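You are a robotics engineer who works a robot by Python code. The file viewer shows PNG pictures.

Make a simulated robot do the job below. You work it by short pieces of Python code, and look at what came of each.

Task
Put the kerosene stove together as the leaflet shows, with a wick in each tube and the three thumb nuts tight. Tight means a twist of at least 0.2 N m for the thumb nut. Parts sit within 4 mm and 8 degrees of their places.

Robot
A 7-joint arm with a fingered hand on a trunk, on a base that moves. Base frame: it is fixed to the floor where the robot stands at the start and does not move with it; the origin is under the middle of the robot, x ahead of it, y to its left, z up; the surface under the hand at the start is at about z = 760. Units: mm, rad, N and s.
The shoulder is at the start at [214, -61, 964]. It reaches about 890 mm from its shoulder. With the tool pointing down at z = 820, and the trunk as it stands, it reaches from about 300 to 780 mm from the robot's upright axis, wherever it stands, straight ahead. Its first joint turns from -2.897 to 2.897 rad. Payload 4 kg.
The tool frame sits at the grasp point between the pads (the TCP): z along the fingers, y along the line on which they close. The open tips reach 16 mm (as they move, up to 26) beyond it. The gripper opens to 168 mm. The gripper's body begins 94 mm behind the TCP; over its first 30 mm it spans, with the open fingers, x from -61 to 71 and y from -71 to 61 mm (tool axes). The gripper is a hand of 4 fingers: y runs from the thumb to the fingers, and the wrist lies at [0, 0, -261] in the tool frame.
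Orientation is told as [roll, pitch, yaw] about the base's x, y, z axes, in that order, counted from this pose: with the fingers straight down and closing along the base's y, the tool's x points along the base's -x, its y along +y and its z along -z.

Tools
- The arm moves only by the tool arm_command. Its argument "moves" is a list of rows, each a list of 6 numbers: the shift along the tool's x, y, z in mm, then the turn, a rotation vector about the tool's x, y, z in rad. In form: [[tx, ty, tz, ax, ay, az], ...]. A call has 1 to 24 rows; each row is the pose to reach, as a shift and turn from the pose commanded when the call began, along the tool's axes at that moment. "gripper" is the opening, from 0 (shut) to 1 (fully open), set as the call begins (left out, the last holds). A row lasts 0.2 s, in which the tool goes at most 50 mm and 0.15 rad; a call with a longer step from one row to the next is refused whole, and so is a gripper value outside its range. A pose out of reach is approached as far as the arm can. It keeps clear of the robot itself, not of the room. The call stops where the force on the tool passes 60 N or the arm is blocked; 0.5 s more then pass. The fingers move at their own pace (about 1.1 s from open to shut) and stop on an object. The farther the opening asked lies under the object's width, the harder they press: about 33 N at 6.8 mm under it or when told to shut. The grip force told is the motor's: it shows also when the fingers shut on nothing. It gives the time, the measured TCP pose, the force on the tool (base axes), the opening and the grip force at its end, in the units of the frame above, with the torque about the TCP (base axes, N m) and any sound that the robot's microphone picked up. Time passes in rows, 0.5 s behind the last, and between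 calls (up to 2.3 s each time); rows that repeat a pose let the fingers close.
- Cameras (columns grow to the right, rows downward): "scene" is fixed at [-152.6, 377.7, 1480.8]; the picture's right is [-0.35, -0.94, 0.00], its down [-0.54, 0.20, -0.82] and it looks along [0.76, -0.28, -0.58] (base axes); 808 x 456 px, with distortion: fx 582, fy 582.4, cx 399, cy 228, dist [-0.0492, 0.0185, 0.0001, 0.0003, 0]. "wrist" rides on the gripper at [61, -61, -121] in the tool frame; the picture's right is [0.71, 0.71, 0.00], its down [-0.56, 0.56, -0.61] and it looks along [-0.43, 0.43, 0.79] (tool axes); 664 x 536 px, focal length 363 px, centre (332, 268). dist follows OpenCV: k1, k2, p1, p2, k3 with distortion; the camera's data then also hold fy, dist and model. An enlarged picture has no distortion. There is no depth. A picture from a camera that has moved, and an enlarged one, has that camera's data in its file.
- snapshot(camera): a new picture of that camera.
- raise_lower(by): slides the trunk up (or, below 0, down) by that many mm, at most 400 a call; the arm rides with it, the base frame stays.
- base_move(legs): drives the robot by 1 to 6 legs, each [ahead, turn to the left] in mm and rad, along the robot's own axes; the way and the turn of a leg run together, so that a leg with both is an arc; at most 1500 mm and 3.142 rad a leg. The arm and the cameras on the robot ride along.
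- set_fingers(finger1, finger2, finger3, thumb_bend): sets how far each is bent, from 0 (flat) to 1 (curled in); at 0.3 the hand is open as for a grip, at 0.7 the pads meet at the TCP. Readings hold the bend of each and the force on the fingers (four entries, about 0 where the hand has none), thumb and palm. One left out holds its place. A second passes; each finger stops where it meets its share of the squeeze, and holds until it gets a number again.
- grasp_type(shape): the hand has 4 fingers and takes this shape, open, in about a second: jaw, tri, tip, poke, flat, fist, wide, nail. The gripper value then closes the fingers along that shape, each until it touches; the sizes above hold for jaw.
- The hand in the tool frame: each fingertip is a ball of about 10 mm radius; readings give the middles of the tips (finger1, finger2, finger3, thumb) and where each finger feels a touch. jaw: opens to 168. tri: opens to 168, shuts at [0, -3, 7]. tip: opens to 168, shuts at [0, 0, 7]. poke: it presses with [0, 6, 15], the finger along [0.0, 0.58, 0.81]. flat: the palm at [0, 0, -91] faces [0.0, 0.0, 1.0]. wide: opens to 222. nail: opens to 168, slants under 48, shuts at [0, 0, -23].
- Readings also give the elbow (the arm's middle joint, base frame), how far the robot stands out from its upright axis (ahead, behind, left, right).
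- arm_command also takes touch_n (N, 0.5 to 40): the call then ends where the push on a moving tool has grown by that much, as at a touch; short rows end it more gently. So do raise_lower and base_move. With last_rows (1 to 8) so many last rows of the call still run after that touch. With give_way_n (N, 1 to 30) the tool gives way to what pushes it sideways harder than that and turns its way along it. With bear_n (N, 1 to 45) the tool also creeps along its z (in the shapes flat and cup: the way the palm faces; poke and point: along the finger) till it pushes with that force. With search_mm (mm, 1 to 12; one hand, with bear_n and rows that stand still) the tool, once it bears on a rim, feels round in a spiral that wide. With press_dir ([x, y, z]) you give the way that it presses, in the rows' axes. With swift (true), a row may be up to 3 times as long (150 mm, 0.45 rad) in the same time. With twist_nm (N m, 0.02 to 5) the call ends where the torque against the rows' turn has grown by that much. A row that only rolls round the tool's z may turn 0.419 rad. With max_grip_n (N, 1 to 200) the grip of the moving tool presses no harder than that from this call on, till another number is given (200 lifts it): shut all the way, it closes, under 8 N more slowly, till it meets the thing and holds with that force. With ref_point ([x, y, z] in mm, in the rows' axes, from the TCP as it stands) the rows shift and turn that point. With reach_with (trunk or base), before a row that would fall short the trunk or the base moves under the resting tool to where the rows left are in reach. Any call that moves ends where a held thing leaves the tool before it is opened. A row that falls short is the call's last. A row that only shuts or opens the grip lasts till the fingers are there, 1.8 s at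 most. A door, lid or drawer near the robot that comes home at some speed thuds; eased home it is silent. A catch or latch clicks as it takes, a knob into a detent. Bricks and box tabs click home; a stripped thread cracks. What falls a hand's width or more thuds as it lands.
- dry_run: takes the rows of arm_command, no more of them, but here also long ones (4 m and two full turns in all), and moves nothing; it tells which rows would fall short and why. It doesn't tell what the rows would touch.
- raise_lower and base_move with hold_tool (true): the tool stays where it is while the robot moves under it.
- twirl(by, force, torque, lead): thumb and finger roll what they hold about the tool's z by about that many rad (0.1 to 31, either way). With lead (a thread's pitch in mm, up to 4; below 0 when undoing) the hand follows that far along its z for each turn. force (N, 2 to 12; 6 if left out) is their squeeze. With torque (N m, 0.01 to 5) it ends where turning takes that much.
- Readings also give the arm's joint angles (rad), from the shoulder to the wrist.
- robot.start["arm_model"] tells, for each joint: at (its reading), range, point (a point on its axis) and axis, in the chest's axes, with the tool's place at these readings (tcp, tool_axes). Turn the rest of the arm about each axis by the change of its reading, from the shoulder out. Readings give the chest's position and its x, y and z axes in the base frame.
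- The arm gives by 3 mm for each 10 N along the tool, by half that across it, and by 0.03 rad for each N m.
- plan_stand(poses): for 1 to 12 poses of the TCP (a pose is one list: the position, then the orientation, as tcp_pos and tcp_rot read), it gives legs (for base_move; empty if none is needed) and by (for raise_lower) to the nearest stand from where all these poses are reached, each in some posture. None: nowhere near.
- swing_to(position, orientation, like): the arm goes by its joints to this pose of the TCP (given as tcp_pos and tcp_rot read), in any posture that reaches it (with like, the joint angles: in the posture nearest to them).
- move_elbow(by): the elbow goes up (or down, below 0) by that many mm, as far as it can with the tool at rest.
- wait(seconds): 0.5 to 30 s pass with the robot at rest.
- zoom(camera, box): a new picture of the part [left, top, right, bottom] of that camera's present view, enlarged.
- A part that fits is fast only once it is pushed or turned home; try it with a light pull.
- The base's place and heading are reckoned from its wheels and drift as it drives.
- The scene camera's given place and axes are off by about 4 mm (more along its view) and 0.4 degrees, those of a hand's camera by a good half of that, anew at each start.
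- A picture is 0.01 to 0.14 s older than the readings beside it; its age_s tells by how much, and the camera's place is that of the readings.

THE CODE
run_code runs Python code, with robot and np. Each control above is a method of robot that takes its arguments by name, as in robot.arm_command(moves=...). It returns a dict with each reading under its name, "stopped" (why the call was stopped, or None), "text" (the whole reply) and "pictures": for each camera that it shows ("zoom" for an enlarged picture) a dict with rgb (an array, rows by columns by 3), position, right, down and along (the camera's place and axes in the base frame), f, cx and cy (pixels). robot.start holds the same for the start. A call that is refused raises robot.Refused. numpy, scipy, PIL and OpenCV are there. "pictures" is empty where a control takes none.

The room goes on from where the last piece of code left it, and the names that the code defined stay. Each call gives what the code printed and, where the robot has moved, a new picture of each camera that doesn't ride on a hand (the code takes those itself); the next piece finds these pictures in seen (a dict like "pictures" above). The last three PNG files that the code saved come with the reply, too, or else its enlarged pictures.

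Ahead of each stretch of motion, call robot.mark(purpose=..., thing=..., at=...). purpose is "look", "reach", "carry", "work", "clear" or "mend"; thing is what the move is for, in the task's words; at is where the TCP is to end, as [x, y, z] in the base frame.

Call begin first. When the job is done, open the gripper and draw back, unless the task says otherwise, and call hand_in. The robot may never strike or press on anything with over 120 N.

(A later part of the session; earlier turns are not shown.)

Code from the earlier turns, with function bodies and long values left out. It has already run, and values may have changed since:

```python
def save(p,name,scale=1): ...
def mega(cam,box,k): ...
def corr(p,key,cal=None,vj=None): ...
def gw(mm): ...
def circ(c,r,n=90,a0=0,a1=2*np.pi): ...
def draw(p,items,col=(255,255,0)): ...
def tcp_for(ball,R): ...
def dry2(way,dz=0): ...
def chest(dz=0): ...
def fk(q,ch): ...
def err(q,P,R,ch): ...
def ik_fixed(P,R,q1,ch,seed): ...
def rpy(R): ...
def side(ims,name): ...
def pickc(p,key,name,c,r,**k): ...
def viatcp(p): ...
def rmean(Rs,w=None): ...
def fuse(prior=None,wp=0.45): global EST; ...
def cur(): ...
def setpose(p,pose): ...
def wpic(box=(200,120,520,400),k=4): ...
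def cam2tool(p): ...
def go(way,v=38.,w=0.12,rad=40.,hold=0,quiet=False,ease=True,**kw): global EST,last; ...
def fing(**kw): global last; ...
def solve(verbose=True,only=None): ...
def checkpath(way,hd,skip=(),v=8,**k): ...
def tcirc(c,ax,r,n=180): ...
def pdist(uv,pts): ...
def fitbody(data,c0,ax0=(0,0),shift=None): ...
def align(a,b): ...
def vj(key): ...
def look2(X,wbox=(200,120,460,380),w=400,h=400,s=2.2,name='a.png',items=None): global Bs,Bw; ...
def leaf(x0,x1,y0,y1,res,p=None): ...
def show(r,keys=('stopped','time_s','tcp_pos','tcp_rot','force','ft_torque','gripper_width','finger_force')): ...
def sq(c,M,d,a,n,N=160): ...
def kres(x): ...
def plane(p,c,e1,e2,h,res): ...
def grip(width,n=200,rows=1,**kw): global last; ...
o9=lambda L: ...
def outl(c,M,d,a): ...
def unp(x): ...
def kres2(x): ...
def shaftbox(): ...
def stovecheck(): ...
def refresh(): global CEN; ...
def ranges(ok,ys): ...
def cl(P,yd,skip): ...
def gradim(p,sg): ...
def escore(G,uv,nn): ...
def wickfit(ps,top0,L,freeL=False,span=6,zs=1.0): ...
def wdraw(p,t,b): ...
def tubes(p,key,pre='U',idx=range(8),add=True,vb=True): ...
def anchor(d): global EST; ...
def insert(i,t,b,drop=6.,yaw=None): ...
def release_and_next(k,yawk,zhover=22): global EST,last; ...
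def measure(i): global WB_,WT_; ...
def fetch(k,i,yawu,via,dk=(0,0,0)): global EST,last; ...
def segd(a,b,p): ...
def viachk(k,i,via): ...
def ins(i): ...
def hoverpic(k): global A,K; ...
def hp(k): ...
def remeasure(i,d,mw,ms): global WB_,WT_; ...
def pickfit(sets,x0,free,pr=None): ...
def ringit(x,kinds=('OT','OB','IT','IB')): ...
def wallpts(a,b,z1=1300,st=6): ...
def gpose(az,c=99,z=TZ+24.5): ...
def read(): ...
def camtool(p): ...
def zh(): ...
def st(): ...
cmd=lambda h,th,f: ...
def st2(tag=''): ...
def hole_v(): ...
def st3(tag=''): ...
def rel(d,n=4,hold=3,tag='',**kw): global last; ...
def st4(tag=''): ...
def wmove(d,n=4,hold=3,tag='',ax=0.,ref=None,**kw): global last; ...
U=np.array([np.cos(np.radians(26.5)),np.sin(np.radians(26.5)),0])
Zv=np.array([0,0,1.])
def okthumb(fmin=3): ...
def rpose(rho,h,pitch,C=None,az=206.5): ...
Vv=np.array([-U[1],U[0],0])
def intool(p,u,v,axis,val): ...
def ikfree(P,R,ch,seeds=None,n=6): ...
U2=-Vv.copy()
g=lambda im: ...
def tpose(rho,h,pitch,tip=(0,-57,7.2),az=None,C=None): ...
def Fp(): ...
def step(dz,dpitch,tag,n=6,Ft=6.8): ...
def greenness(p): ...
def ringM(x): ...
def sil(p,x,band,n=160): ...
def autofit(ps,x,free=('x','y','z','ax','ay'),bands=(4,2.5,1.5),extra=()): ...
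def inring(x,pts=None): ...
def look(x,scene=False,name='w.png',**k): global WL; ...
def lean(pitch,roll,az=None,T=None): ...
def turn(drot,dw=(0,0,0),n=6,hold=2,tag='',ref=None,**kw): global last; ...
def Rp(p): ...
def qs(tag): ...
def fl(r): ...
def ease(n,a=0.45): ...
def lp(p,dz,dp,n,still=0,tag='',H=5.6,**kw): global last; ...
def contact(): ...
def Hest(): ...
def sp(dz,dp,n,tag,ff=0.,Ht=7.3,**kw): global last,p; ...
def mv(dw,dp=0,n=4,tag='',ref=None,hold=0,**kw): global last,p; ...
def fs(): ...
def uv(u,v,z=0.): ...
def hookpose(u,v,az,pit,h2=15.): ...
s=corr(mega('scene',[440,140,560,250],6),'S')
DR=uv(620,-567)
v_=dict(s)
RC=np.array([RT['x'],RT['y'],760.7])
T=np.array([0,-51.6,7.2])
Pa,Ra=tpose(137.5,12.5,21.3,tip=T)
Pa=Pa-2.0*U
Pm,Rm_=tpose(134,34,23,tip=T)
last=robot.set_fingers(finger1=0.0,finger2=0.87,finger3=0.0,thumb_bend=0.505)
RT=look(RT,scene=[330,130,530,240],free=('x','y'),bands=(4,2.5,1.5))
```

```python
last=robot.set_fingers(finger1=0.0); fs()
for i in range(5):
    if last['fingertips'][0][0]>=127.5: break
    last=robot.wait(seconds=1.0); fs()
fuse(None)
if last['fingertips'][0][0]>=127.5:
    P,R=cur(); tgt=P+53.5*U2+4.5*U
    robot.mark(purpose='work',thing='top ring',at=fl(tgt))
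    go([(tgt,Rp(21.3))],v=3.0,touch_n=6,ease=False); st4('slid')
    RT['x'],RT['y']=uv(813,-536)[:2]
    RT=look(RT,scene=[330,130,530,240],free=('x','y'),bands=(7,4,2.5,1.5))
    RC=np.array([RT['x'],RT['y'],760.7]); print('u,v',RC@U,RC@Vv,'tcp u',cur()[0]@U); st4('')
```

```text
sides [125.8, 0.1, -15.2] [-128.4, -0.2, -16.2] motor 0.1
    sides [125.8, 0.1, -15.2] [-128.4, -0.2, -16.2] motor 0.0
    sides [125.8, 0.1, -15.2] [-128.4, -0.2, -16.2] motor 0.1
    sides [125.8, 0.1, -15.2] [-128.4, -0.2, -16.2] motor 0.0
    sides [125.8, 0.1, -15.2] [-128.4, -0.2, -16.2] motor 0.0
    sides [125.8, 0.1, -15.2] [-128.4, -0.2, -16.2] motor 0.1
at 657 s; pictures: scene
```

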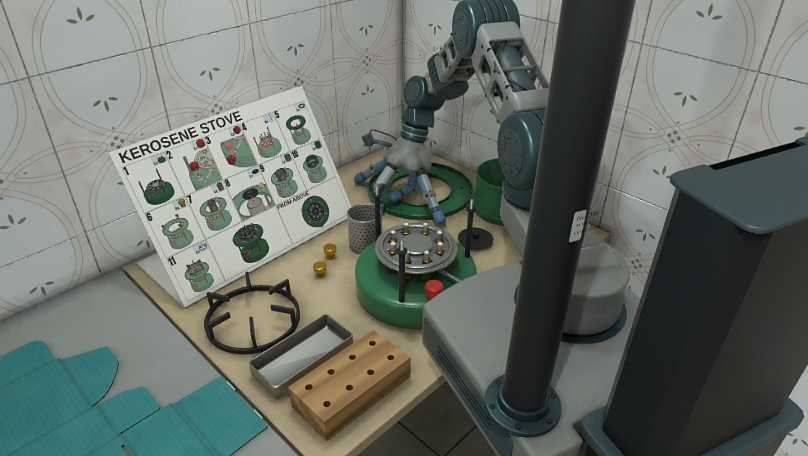

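```python
P,R=cur(); tgt=P+53.5*U2+4.5*U
robot.mark(purpose='work',thing='top ring',at=fl(tgt))
go([(tgt,Rp(21.3))],v=3.0,touch_n=6,ease=False); st4('slid')
RT['x'],RT['y']=uv(813,-536)[:2]
RT=look(RT,scene=[330,130,530,240],free=('x','y'),bands=(7,4,2.5,1.5))
RC=np.array([RT['x'],RT['y'],760.7]); print('u,v',RC@U,RC@Vv,'tcp u',cur()[0]@U); st4('')
```

```text
est [931.08 -46.23 759.5 ] [-0.37, 0.002, -2.681] stopped=None | time_s=660.9 | force=[0.1, 0.7, -0.1] | ft_torque=[-0.06, 0.01, 0.02] | gripper_width=123.0 | finger_force=0.7
slid 660.9 None Fy -0.6 Fz -0.1 ff [0.1, 0.0, 0.0, 0.1, 0.8, 0.0] motor 0.7 w 123.0 bend [0.0, 0.87, 0.0, 0.5]
    tips [[125.8, 0.1, -15.2], [0.4, -16.8, -23.3], [-128.4, -0.2, -16.2], [0.5, -52.1, 7.7]] touch [None, None, None, [0.1, -46.7, 3.9]]
    radial [27.1 40.2 27.5 84.3] height [13.7 27.1 14.2 11. ] tcp [931.1 -46.2 759.5] [-0.37  0.   -2.68]
[60, 154] {'x': (960.948, 0.074), 'y': (-118.86, 0.052)} rms 0.56
tips (rho,h) [(150.1, 13.8), (85.8, 27.2), (142.8, 14.3), (129.8, 11.1)] delta 21.2 roll 0.1 tilt 0.0 lowest -0.6
u,v 806.9501784035931 -535.1447068002616 tcp u 812.6243822538773
 660.9 None Fy -0.6 Fz -0.1 ff [0.1, 0.0, 0.0, 0.1, 0.8, 0.0] motor 0.7 w 123.0 bend [0.0, 0.87, 0.0, 0.5]
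    tips [[125.8, 0.1, -15.2], [0.4, -16.8, -23.3], [-128.4, -0.2, -16.2], [0.5, -52.1, 7.7]] touch [None, None, None, [0.1, -46.7, 3.9]]
    radial [ 72.5  85.6  72.9 129.7] height [13.7 27.1 14.2 11. ] tcp [931.1 -46.2 759.5] [-0.37  0.   -2.68]
at 661 s; pictures: scene, w.png, z.png
```

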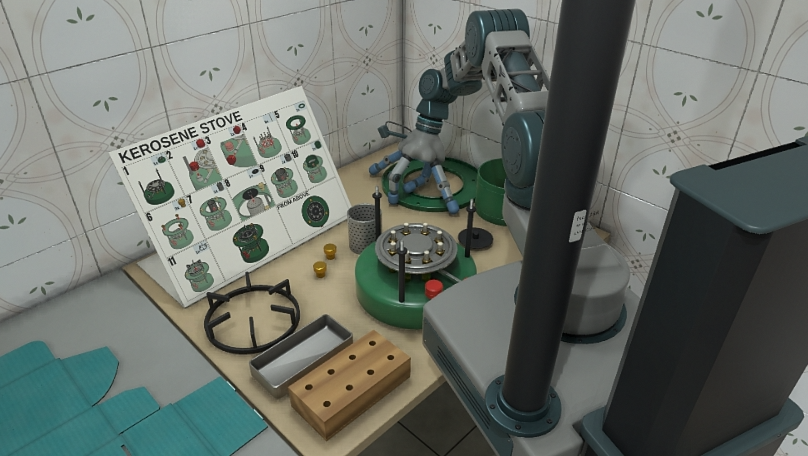

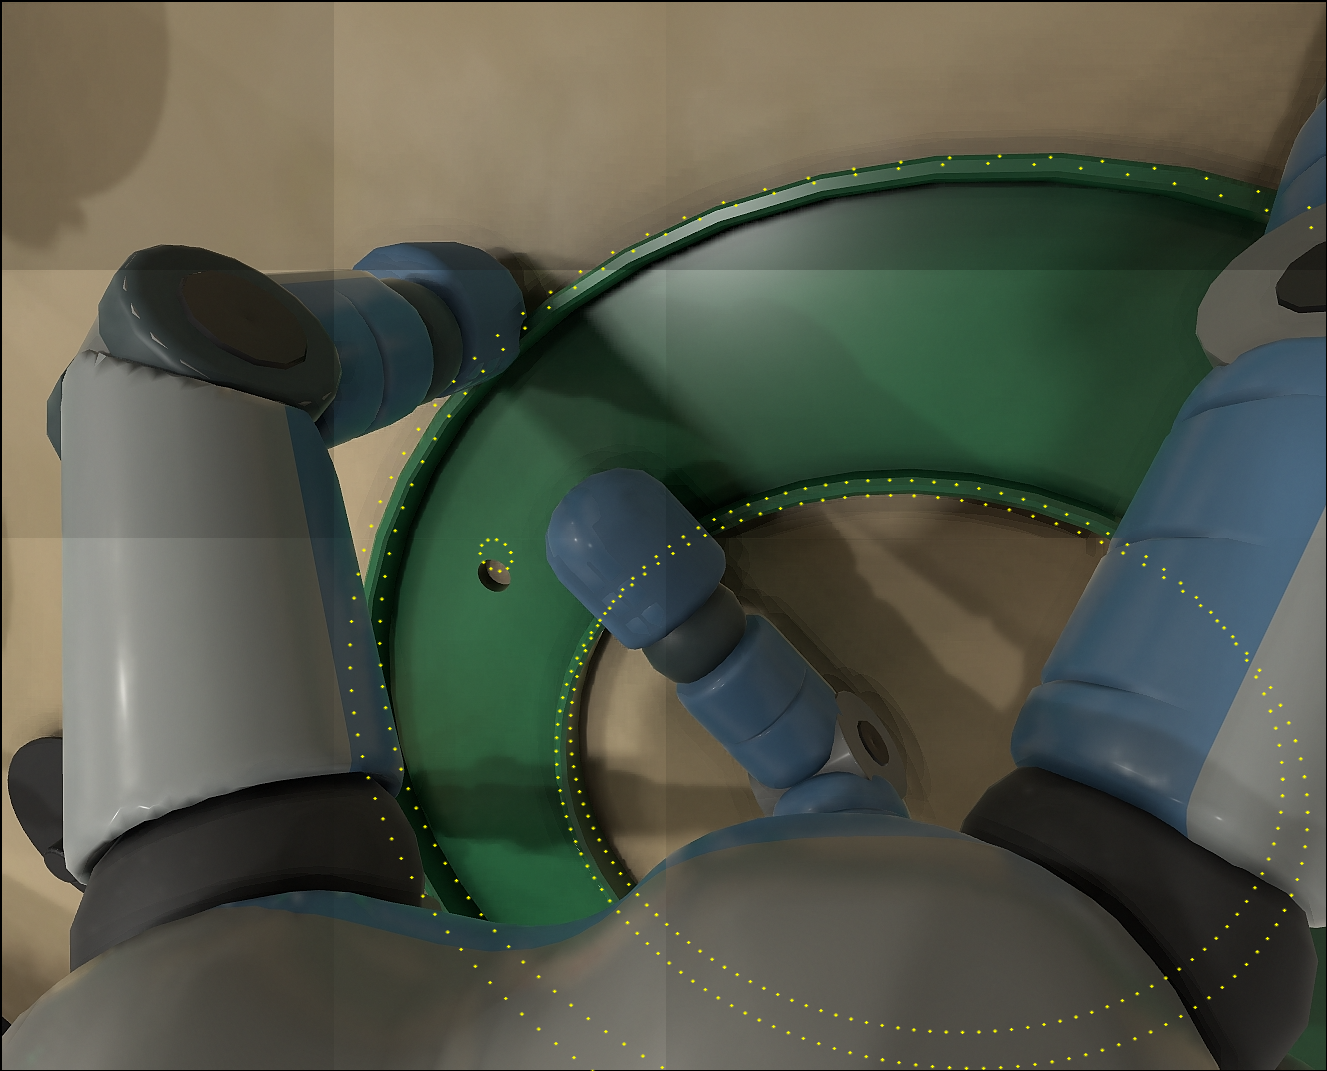

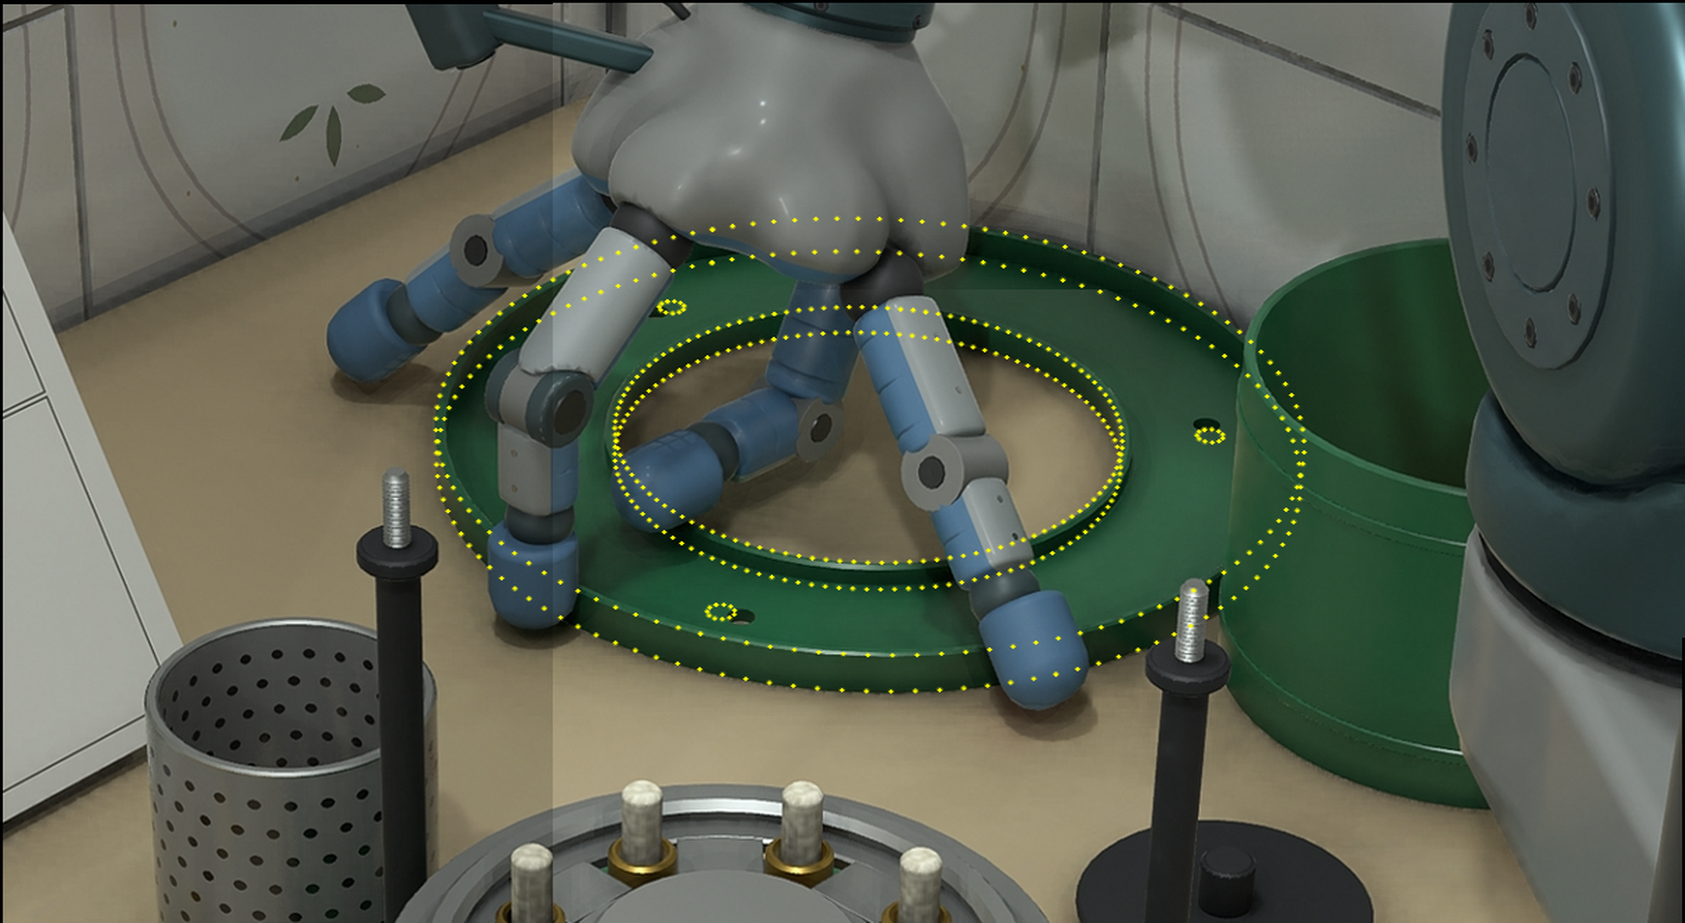

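```python
RT['yaw']=0.30
Ra=Rp(21.3)
Pa,_=tpose(133.5,10.6,21.3,tip=T); Pa=Pa-3*U; Pb=Pa.copy(); Pb[2]-=5
P,R=cur()
go([(P+3*Vv,Ra),(Pa,Ra)],v=4,rad=2)
go([(Pb,Ra)],v=0.6,ease=False,touch_n=2.0); st4('down')
p=21.3; d=Rp(p).T@U2; su=Rp(p).T@U
last=robot.arm_command(moves=[fl(np.r_[d*s,0,0,0]) for s in (1.5,3,4.5,6,7.2,8.2,8.8)]+[fl(np.r_[d*8.8+su*s,0,0,0]) for s in (1.5,3,4.5,6,6,6)]); qs('push'); print(contact())
fuse(None)
RT['x'],RT['y']=uv(810,-537)[:2]
RT=look(RT,scene=[330,130,530,240],free=('x','y'),bands=(4,2.5,1.5))
RC=np.array([RT['x'],RT['y'],760.7]); print('u,v',RC@U,RC@Vv,'tcp u',cur()[0]@U); st4('')
```

```text
est [921.11 -46.19 759.05] [-0.37, 0.001, -2.68] stopped=None | time_s=662.3 | force=[0.6, -0.4, 0.1] | ft_torque=[0.03, 0.02, 0.02] | gripper_width=123.0 | finger_force=0.0
est [921.24 -45.07 757.77] [-0.374, 0.002, -2.682] stopped=stopped in row 9: the force on the tool changed by as much a | time_s=664.6 | force=[1.0, -1.7, 4.0] | ft_torque=[0.1, 0.07, 0.03] | gripper_width=122.9 | finger_force=2.0
down 664.6 stopped in row 9: the force on the tool changed by Fy 2.0 Fz 4.0 ff [0.0, 0.0, 0.0, 0.0, 3.2, 0.0] motor 2.0 w 122.9 bend [0.0, 0.87, 0.0, 0.51]
    tips [[125.8, 0.1, -15.2], [0.4, -16.8, -23.3], [-128.4, -0.2, -16.2], [0.5, -50.4, 7.1]] touch [None, None, None, [-0.7, -53.3, 16.9]]
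    radial [ 77.8  90.9  78.4 133.3] height [12.  25.4 12.4  9.4] tcp [921.2 -45.1 757.8] [-0.37  0.   -2.68]
push 667.7 None Fp 3.5 Fz 3.0 ff [0.0, 0.0, 0.1, 0.1, 2.9, 0.0] bend [0.0, 0.87, 0.0, 0.5] 
    f2 [0.4, -16.8, -23.3] th [0.4, -51.7, 6.2] touch [None, None, None, [-0.2, -48.9, 3.9]] tcp [929.8, -50.7, 757.1] [-0.378, -0.002, -2.678]
[ 3.5 -0.6  1.1]
[55, 146] {'x': (962.131, 0.077), 'y': (-119.788, 0.049)} rms 0.57
tips (rho,h) [(146.9, 10.9), (84.8, 24.7), (145.2, 12.0), (128.1, 10.1)] delta 21.7 roll -0.0 tilt 0.0 lowest -0.6
u,v 807.5953054480827 -536.5031886829927 tcp u 809.76992476144
 667.7 None Fy -3.5 Fz 3.0 ff [0.0, 0.0, 0.1, 0.1, 2.9, 0.0] motor 2.0 w 123.4 bend [0.0, 0.87, 0.0, 0.5]
    tips [[125.8, 0.1, -15.2], [0.4, -16.8, -23.3], [-128.4, -0.2, -16.2], [0.4, -51.7, 6.2]] touch [None, None, None, [-0.2, -48.9, 3.9]]
    radial [ 72.2  84.7  71.7 128. ] height [10.8 24.6 11.9 10. ] tcp [929.4 -49.3 756.9] [-0.38 -0.   -2.68]
at 668 s; pictures: scene, w.png, z.png
```

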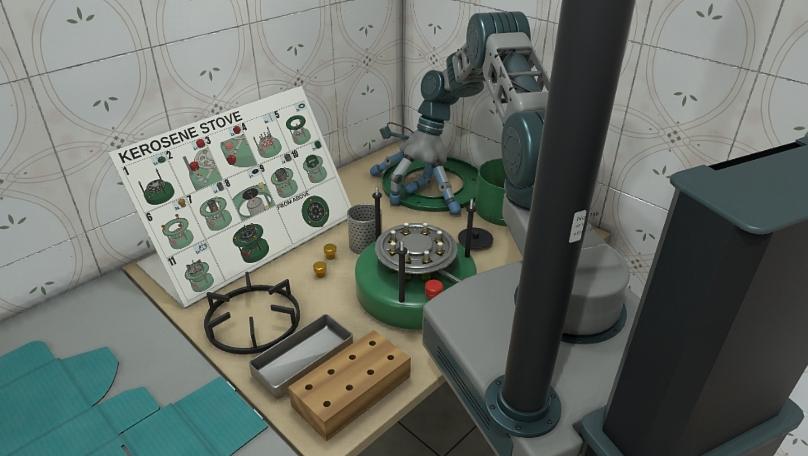

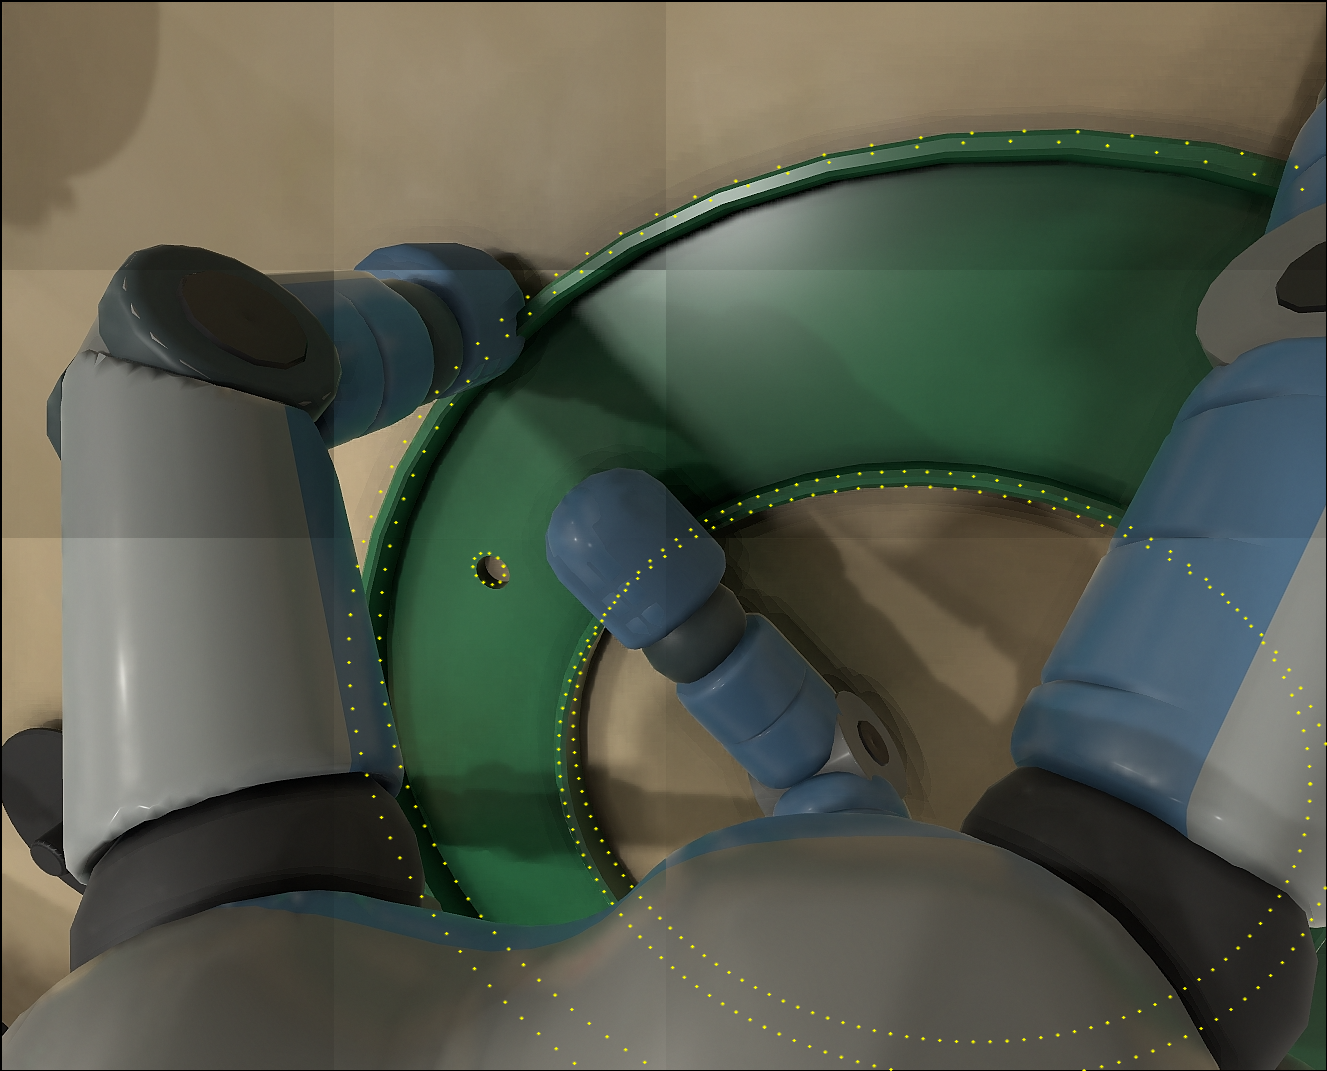

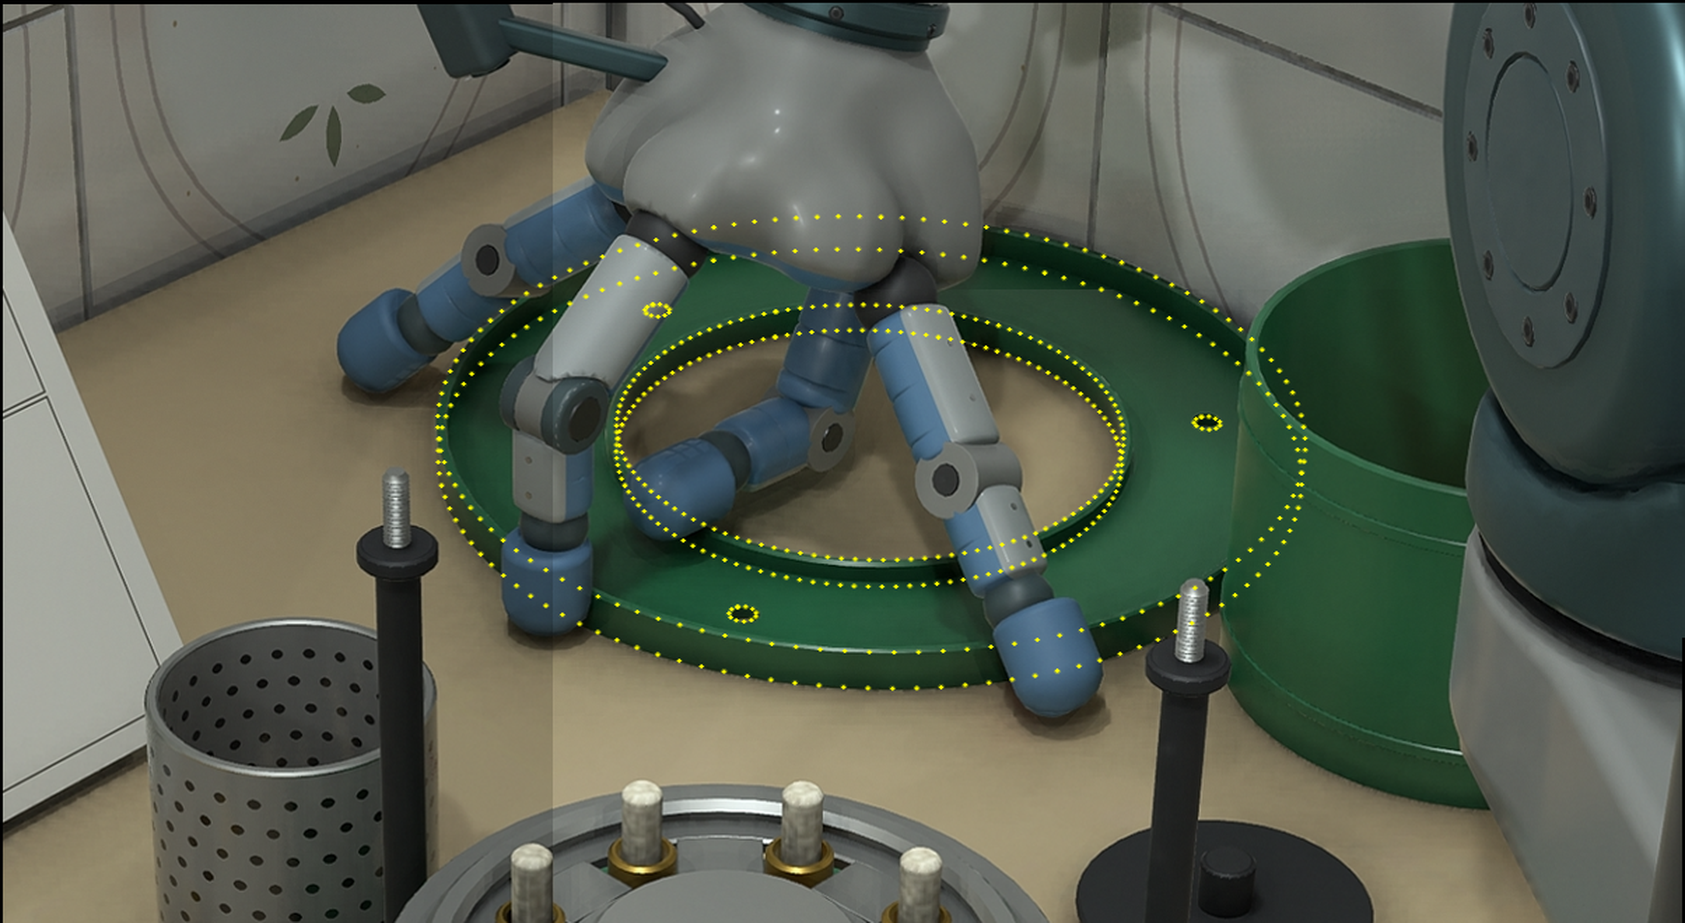

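```python
e=float(np.clip((6.8-3.3)/1.2,0,3.5))
last=robot.arm_command(moves=[fl(np.r_[d*e*s,0,0,0]) for s in (.4,.75,1,1,1)],max_grip_n=40); qs('push2 %.1f'%e); print(contact())
REF=[0.,-51.3,6.6]
robot.mark(purpose='work',thing='top ring',at=fl(tpose(131,45,28,tip=T)[0]))
ok=4.5<Hest()<9.5
if ok: ok=sp(7,-5,5,'l1',ff=0.3)
if ok: ok=sp(10,-8,6,'l2',ff=0.4)
if ok: ok=sp(11,-10,7,'l3',ff=0.5)
if ok:
    last=robot.set_fingers(finger2=0.675); qs('open')
    if last['fingertips'][1][1]<9: last=robot.wait(seconds=0.5); qs('wait')
    ok=okthumb(3.0) and last['fingertips'][1][1]>=9
if ok: ok=sp(5,10.5,7,'f1',ff=-0.4,Ht=7.6)
if ok: ok=sp(4.5,10.5,7,'f2',ff=-0.2,Ht=7.6)
if ok: ok=sp(0,9,6,'f3',ff=-0.3,Ht=7.6)
if ok:
    last=robot.set_fingers(finger2=0.712); qs('hook')
    ok=okthumb(3.0)
if ok:
    mv(6.5*Vv+0.5*Zv,n=4,tag='off',hold=0,max_grip_n=200)
fuse(None); st4('end'); print(ok,p)
if ok:
    th=np.radians(8); ax_=np.cross(Vv,Zv)*th
    RT.update(ax=ax_[0],ay=ax_[1],z=760+124.7*np.sin(th))
RT=look(RT,scene=[330,130,530,240],bands=(8,6,4,2.5,1.5))
```

```text
push2 2.9 669.5 None Fp 7.3 Fz 2.4 ff [0.0, 0.0, 0.0, 0.1, 7.4, 0.0] bend [0.0, 0.87, 0.0, 0.5] 
    f2 [0.4, -16.8, -23.3] th [0.3, -50.1, 5.9] touch [None, None, None, [0.7, -47.8, 3.5]] tcp [929.9, -50.2, 756.5] [-0.376, -0.002, -2.675]
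[3.  0.4 1.4]
l1 c=0.6 671.0 None Fp 9.0 Fz -2.1 ff [0.0, 0.0, 0.1, 0.0, 9.3, 0.1] bend [0.0, 0.87, 0.0, 0.5] 
    f2 [0.4, -16.8, -23.3] th [0.3, -51.1, 6.8] touch [None, None, None, [0.9, -47.2, 6.0]] tcp [929.6, -52.3, 766.2] [-0.286, -0.003, -2.673]
     contact [ 4.   0.6 -0.3]
l2 c=-0.9 672.6 None Fp 8.9 Fz -1.4 ff [0.0, 0.1, 0.1, 0.0, 8.6, 0.0] bend [0.0, 0.87, 0.0, 0.51] 
    f2 [0.4, -16.8, -23.3] th [0.3, -51.1, 6.8] touch [None, None, None, [0.5, -46.9, 5.9]] tcp [931.1, -52.4, 783.5] [-0.147, -0.003, -2.673]
     contact [4.3 0.2 0.3]
l3 c=-0.4 674.5 None Fp 7.6 Fz -0.8 ff [0.1, 0.0, 0.0, 0.1, 7.8, 0.0] bend [0.0, 0.87, 0.0, 0.51] 
    f2 [0.4, -16.8, -23.3] th [0.4, -50.1, 6.6] touch [None, None, None, [0.2, -46.0, 7.6]] tcp [930.1, -51.5, 802.0] [0.023, -0.001, -2.672]
     contact [ 4.1 -0.2 -0.9]
open 675.8 None Fp 7.8 Fz -0.9 ff [0.0, 0.0, 0.1, 0.1, 7.4, 0.1] bend [0.0, 0.68, 0.0, 0.52] 
    f2 [-0.6, 15.7, 6.1] th [0.4, -50.1, 6.6] touch [None, None, None, [-0.4, -46.3, 7.5]] tcp [930.5, -51.3, 802.2] [0.025, -0.002, -2.672]
f1 c=-0.0 677.6 None Fp 7.9 Fz -1.5 ff [0.0, 0.0, 0.0, 0.0, 7.4, 0.1] bend [0.0, 0.67, 0.0, 0.52] 
    f2 [0.3, 15.8, 7.2] th [0.4, -50.1, 6.6] touch [None, None, None, [-1.0, -45.9, 6.9]] tcp [928.6, -51.2, 798.3] [-0.157, -0.007, -2.667]
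     contact [ 4.1 -1.4 -0.9]
f2 c=0.1 679.2 None Fp 7.2 Fz -0.7 ff [0.1, 0.0, 0.0, 0.0, 7.4, 0.0] bend [0.0, 0.67, 0.0, 0.52] 
    f2 [0.3, 15.8, 7.2] th [0.3, -48.8, 7.0] touch [None, None, None, [0.0, -45.8, 7.1]] tcp [930.4, -51.0, 793.7] [-0.336, -0.002, -2.675]
     contact [ 2.8 -0.3 -1.1]
f3 c=0.4 680.9 None Fp 7.8 Fz -0.8 ff [0.0, 0.0, 0.1, 0.0, 7.9, 0.0] bend [0.0, 0.67, 0.0, 0.52] 
    f2 [0.3, 15.8, 7.2] th [0.5, -49.2, 8.0] touch [None, None, None, [-0.5, -45.7, 4.8]] tcp [931.1, -47.6, 786.1] [-0.493, -0.003, -2.67]
     contact [ 4.6 -1.   1.2]
hook 682.2 None Fp 7.6 Fz -0.2 ff [0.0, 3.5, 0.0, 0.1, 8.3, 0.0] bend [0.0, 0.71, 0.0, 0.52] 
    f2 [-0.6, 6.1, 5.4] th [-0.1, -49.3, 7.7] touch [None, [0.2, 4.2, -1.9], None, [-0.1, -47.1, 4.8]] tcp [930.5, -48.6, 785.1] [-0.497, -0.005, -2.672]
off 683.5 None Fp 3.6 Fz 0.9 ff [0.1, 2.7, 0.0, 0.1, 4.3, 0.0] bend [0.0, 0.7, 0.0, 0.53] 
    f2 [-0.2, 10.2, 7.3] th [-0.1, -46.1, 7.1] touch [None, [-0.1, 8.7, -2.9], None, [0.4, -43.2, 3.5]] tcp [927.9, -46.3, 786.0] [-0.497, -0.004, -2.675]
end 683.5 None Fy -3.6 Fz 0.9 ff [0.1, 2.7, 0.0, 0.1, 4.3, 0.0] motor 3.4 w 121.3 bend [0.0, 0.7, 0.0, 0.53]
    tips [[125.8, 0.1, -15.2], [-0.2, 10.2, 7.3], [-128.4, -0.2, -16.2], [-0.1, -46.1, 7.1]] touch [None, [-0.1, 8.7, -2.9], None, [0.4, -43.2, 3.5]]
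    radial [ 75.4  76.9  74.5 126.3] height [38.9 14.7 40.7 41.7] tcp [927.3 -45.1 786.2] [-0.5  -0.   -2.68]
True 28.3
[74, 143] {'x': (962.611, 0.08), 'y': (-119.364, 0.049), 'z': (775.151, 0.054), 'ax': (0.117, 0.001), 'ay': (0.053, 0.001)} rms 0.41
tips (rho,h) [(149.3, 13.5), (76.1, -10.1), (148.3, 16.7), (128.5, 10.4)] delta 21.2 roll -0.5 tilt 7.3 lowest -1.5
at 684 s; pictures: scene, w.png, z.png
```

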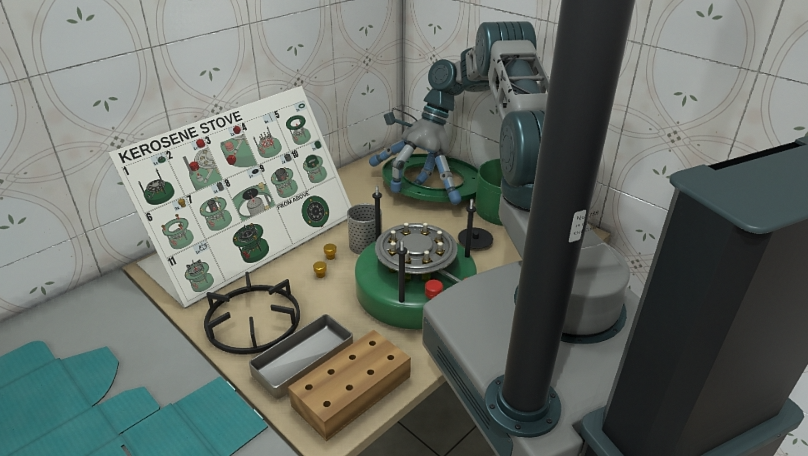

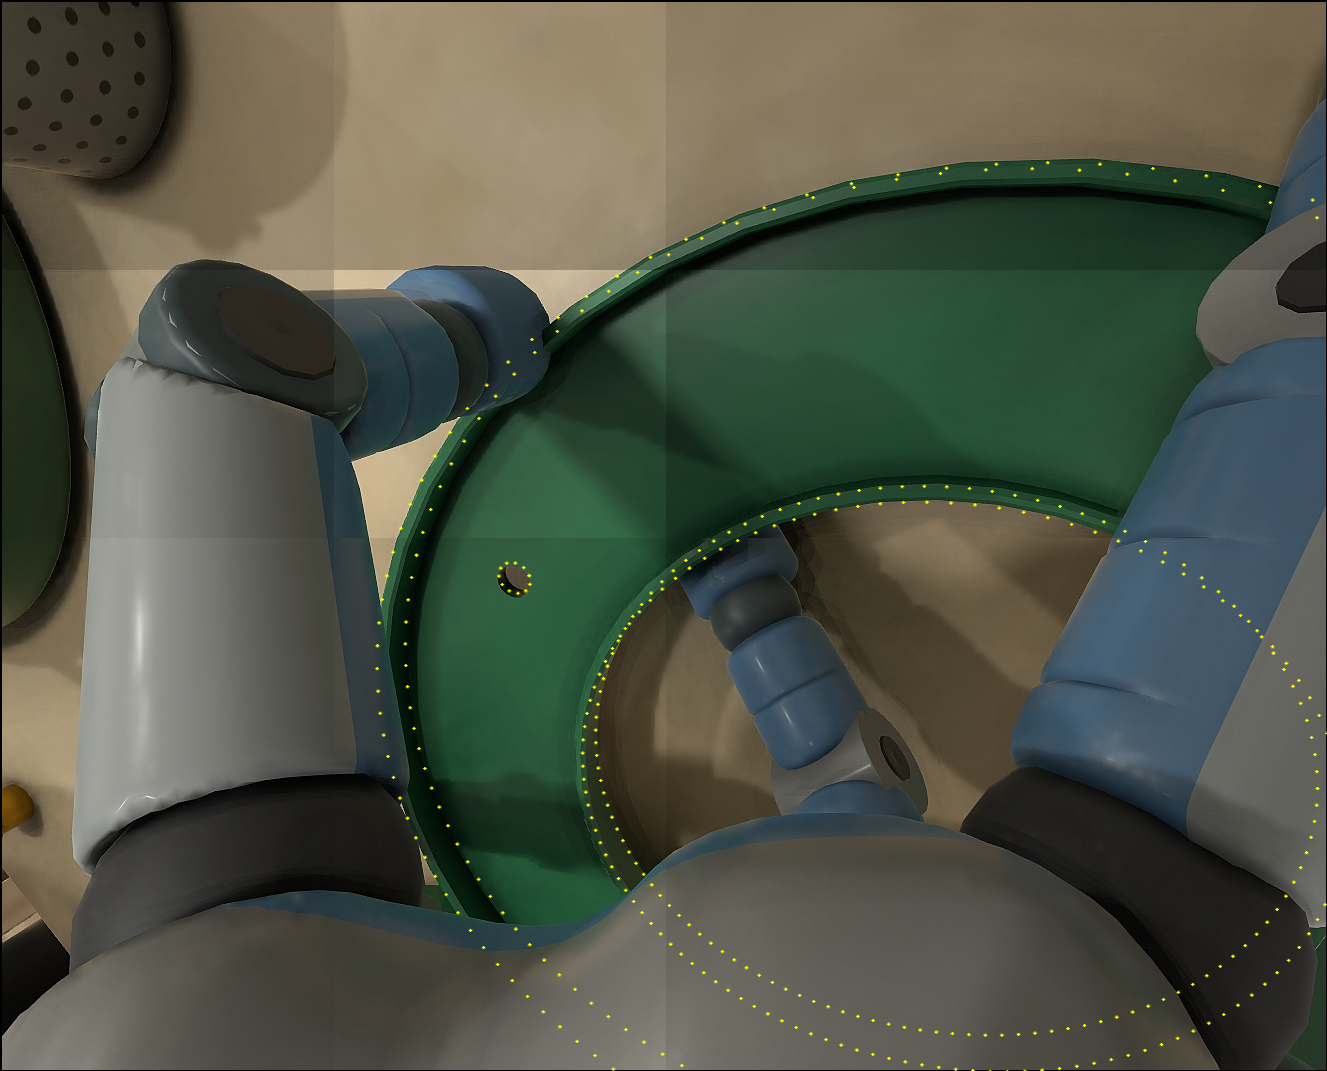

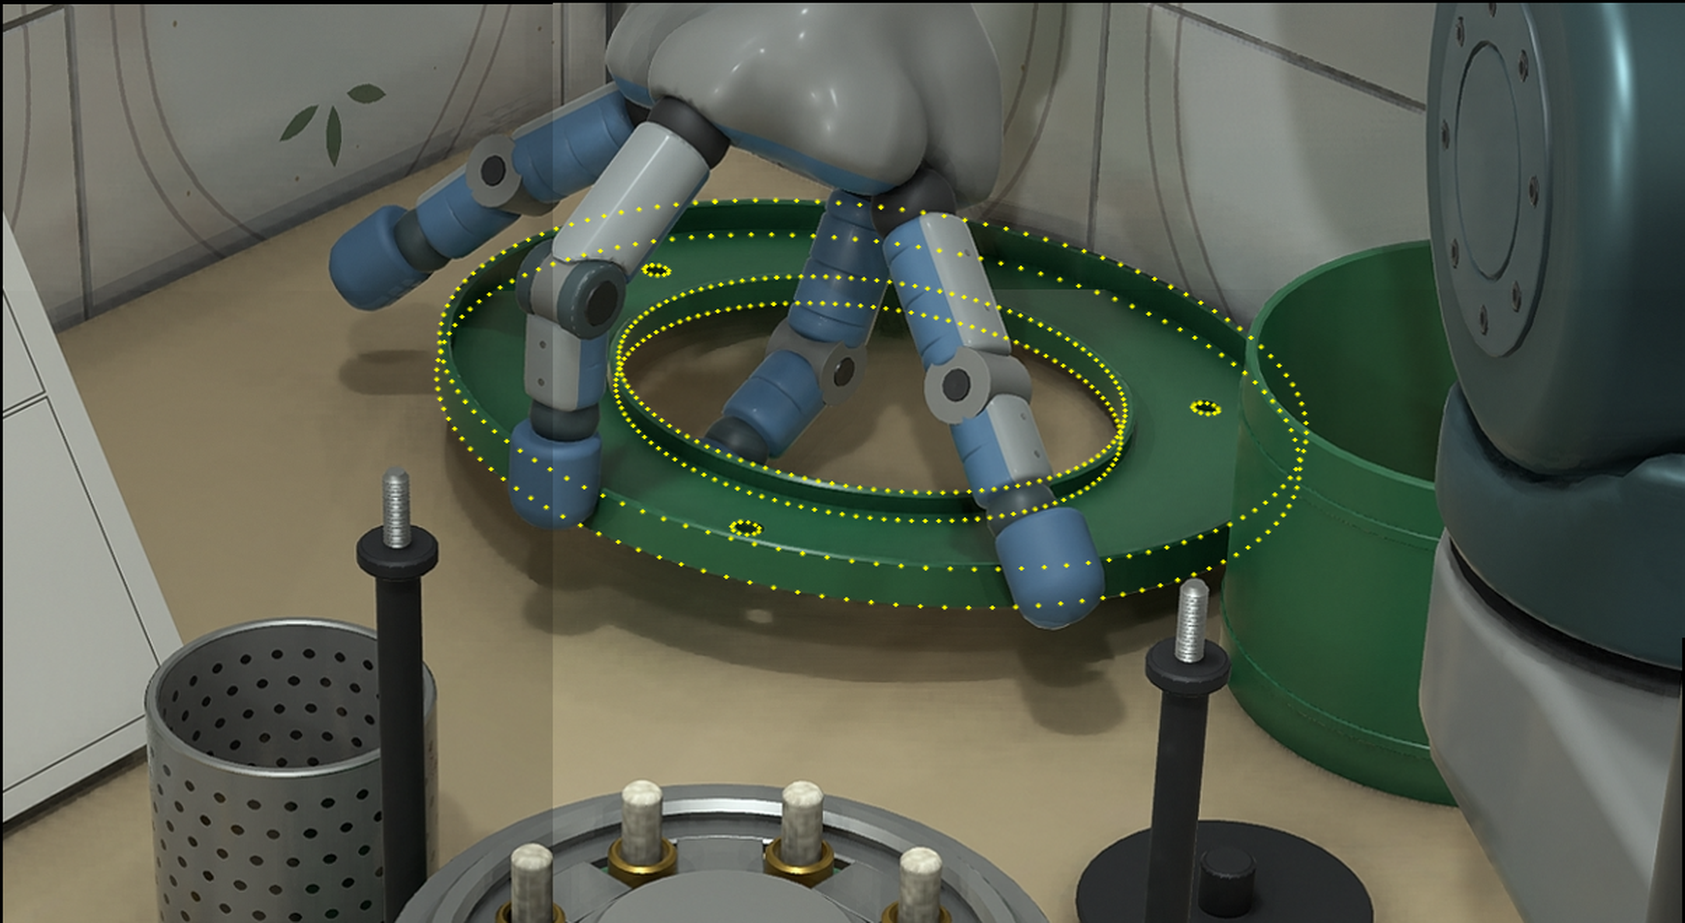

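```python
robot.mark(purpose='work',thing='top ring',at=fl(cur()[0]+66*Vv-12*U))
mv(32*Vv+2.0*Zv,n=12,tag='drag',hold=2)
fuse(None)
RT['x']+=26*Vv[0]; RT['y']+=26*Vv[1]
RT=look(RT,scene=[330,130,530,240],bands=(7,5,3,2,1.5)); print(np.array([RT['x'],RT['y'],0])@U,np.array([RT['x'],RT['y'],0])@Vv,cur()[0]@U)
```

```text
drag 686.5 None Fp -0.2 Fz -2.4 ff [0.0, 4.7, 0.1, 0.1, 3.3, 0.0] bend [0.0, 0.71, 0.0, 0.53] 
    f2 [-0.5, 9.3, 4.5] th [0.3, -44.6, 6.2] touch [None, [0.4, 8.2, -5.9], None, [0.0, -40.0, 4.6]] tcp [912.7, -18.1, 789.2] [-0.5, -0.002, -2.675]
[72, 179] {'x': (949.139, 0.075), 'y': (-92.411, 0.039), 'z': (779.078, 0.048), 'ax': (0.14, 0.001), 'ay': (0.065, 0.0)} rms 0.38
tips (rho,h) [(149.6, 10.7), (77.5, -10.1), (150.1, 13.5), (128.8, 6.6)] delta 19.8 roll -0.4 tilt 8.9 lowest -0.9
808.1834570900519 -506.2056966938521 808.8448468301996
at 687 s; pictures: scene, w.png, z.png
```

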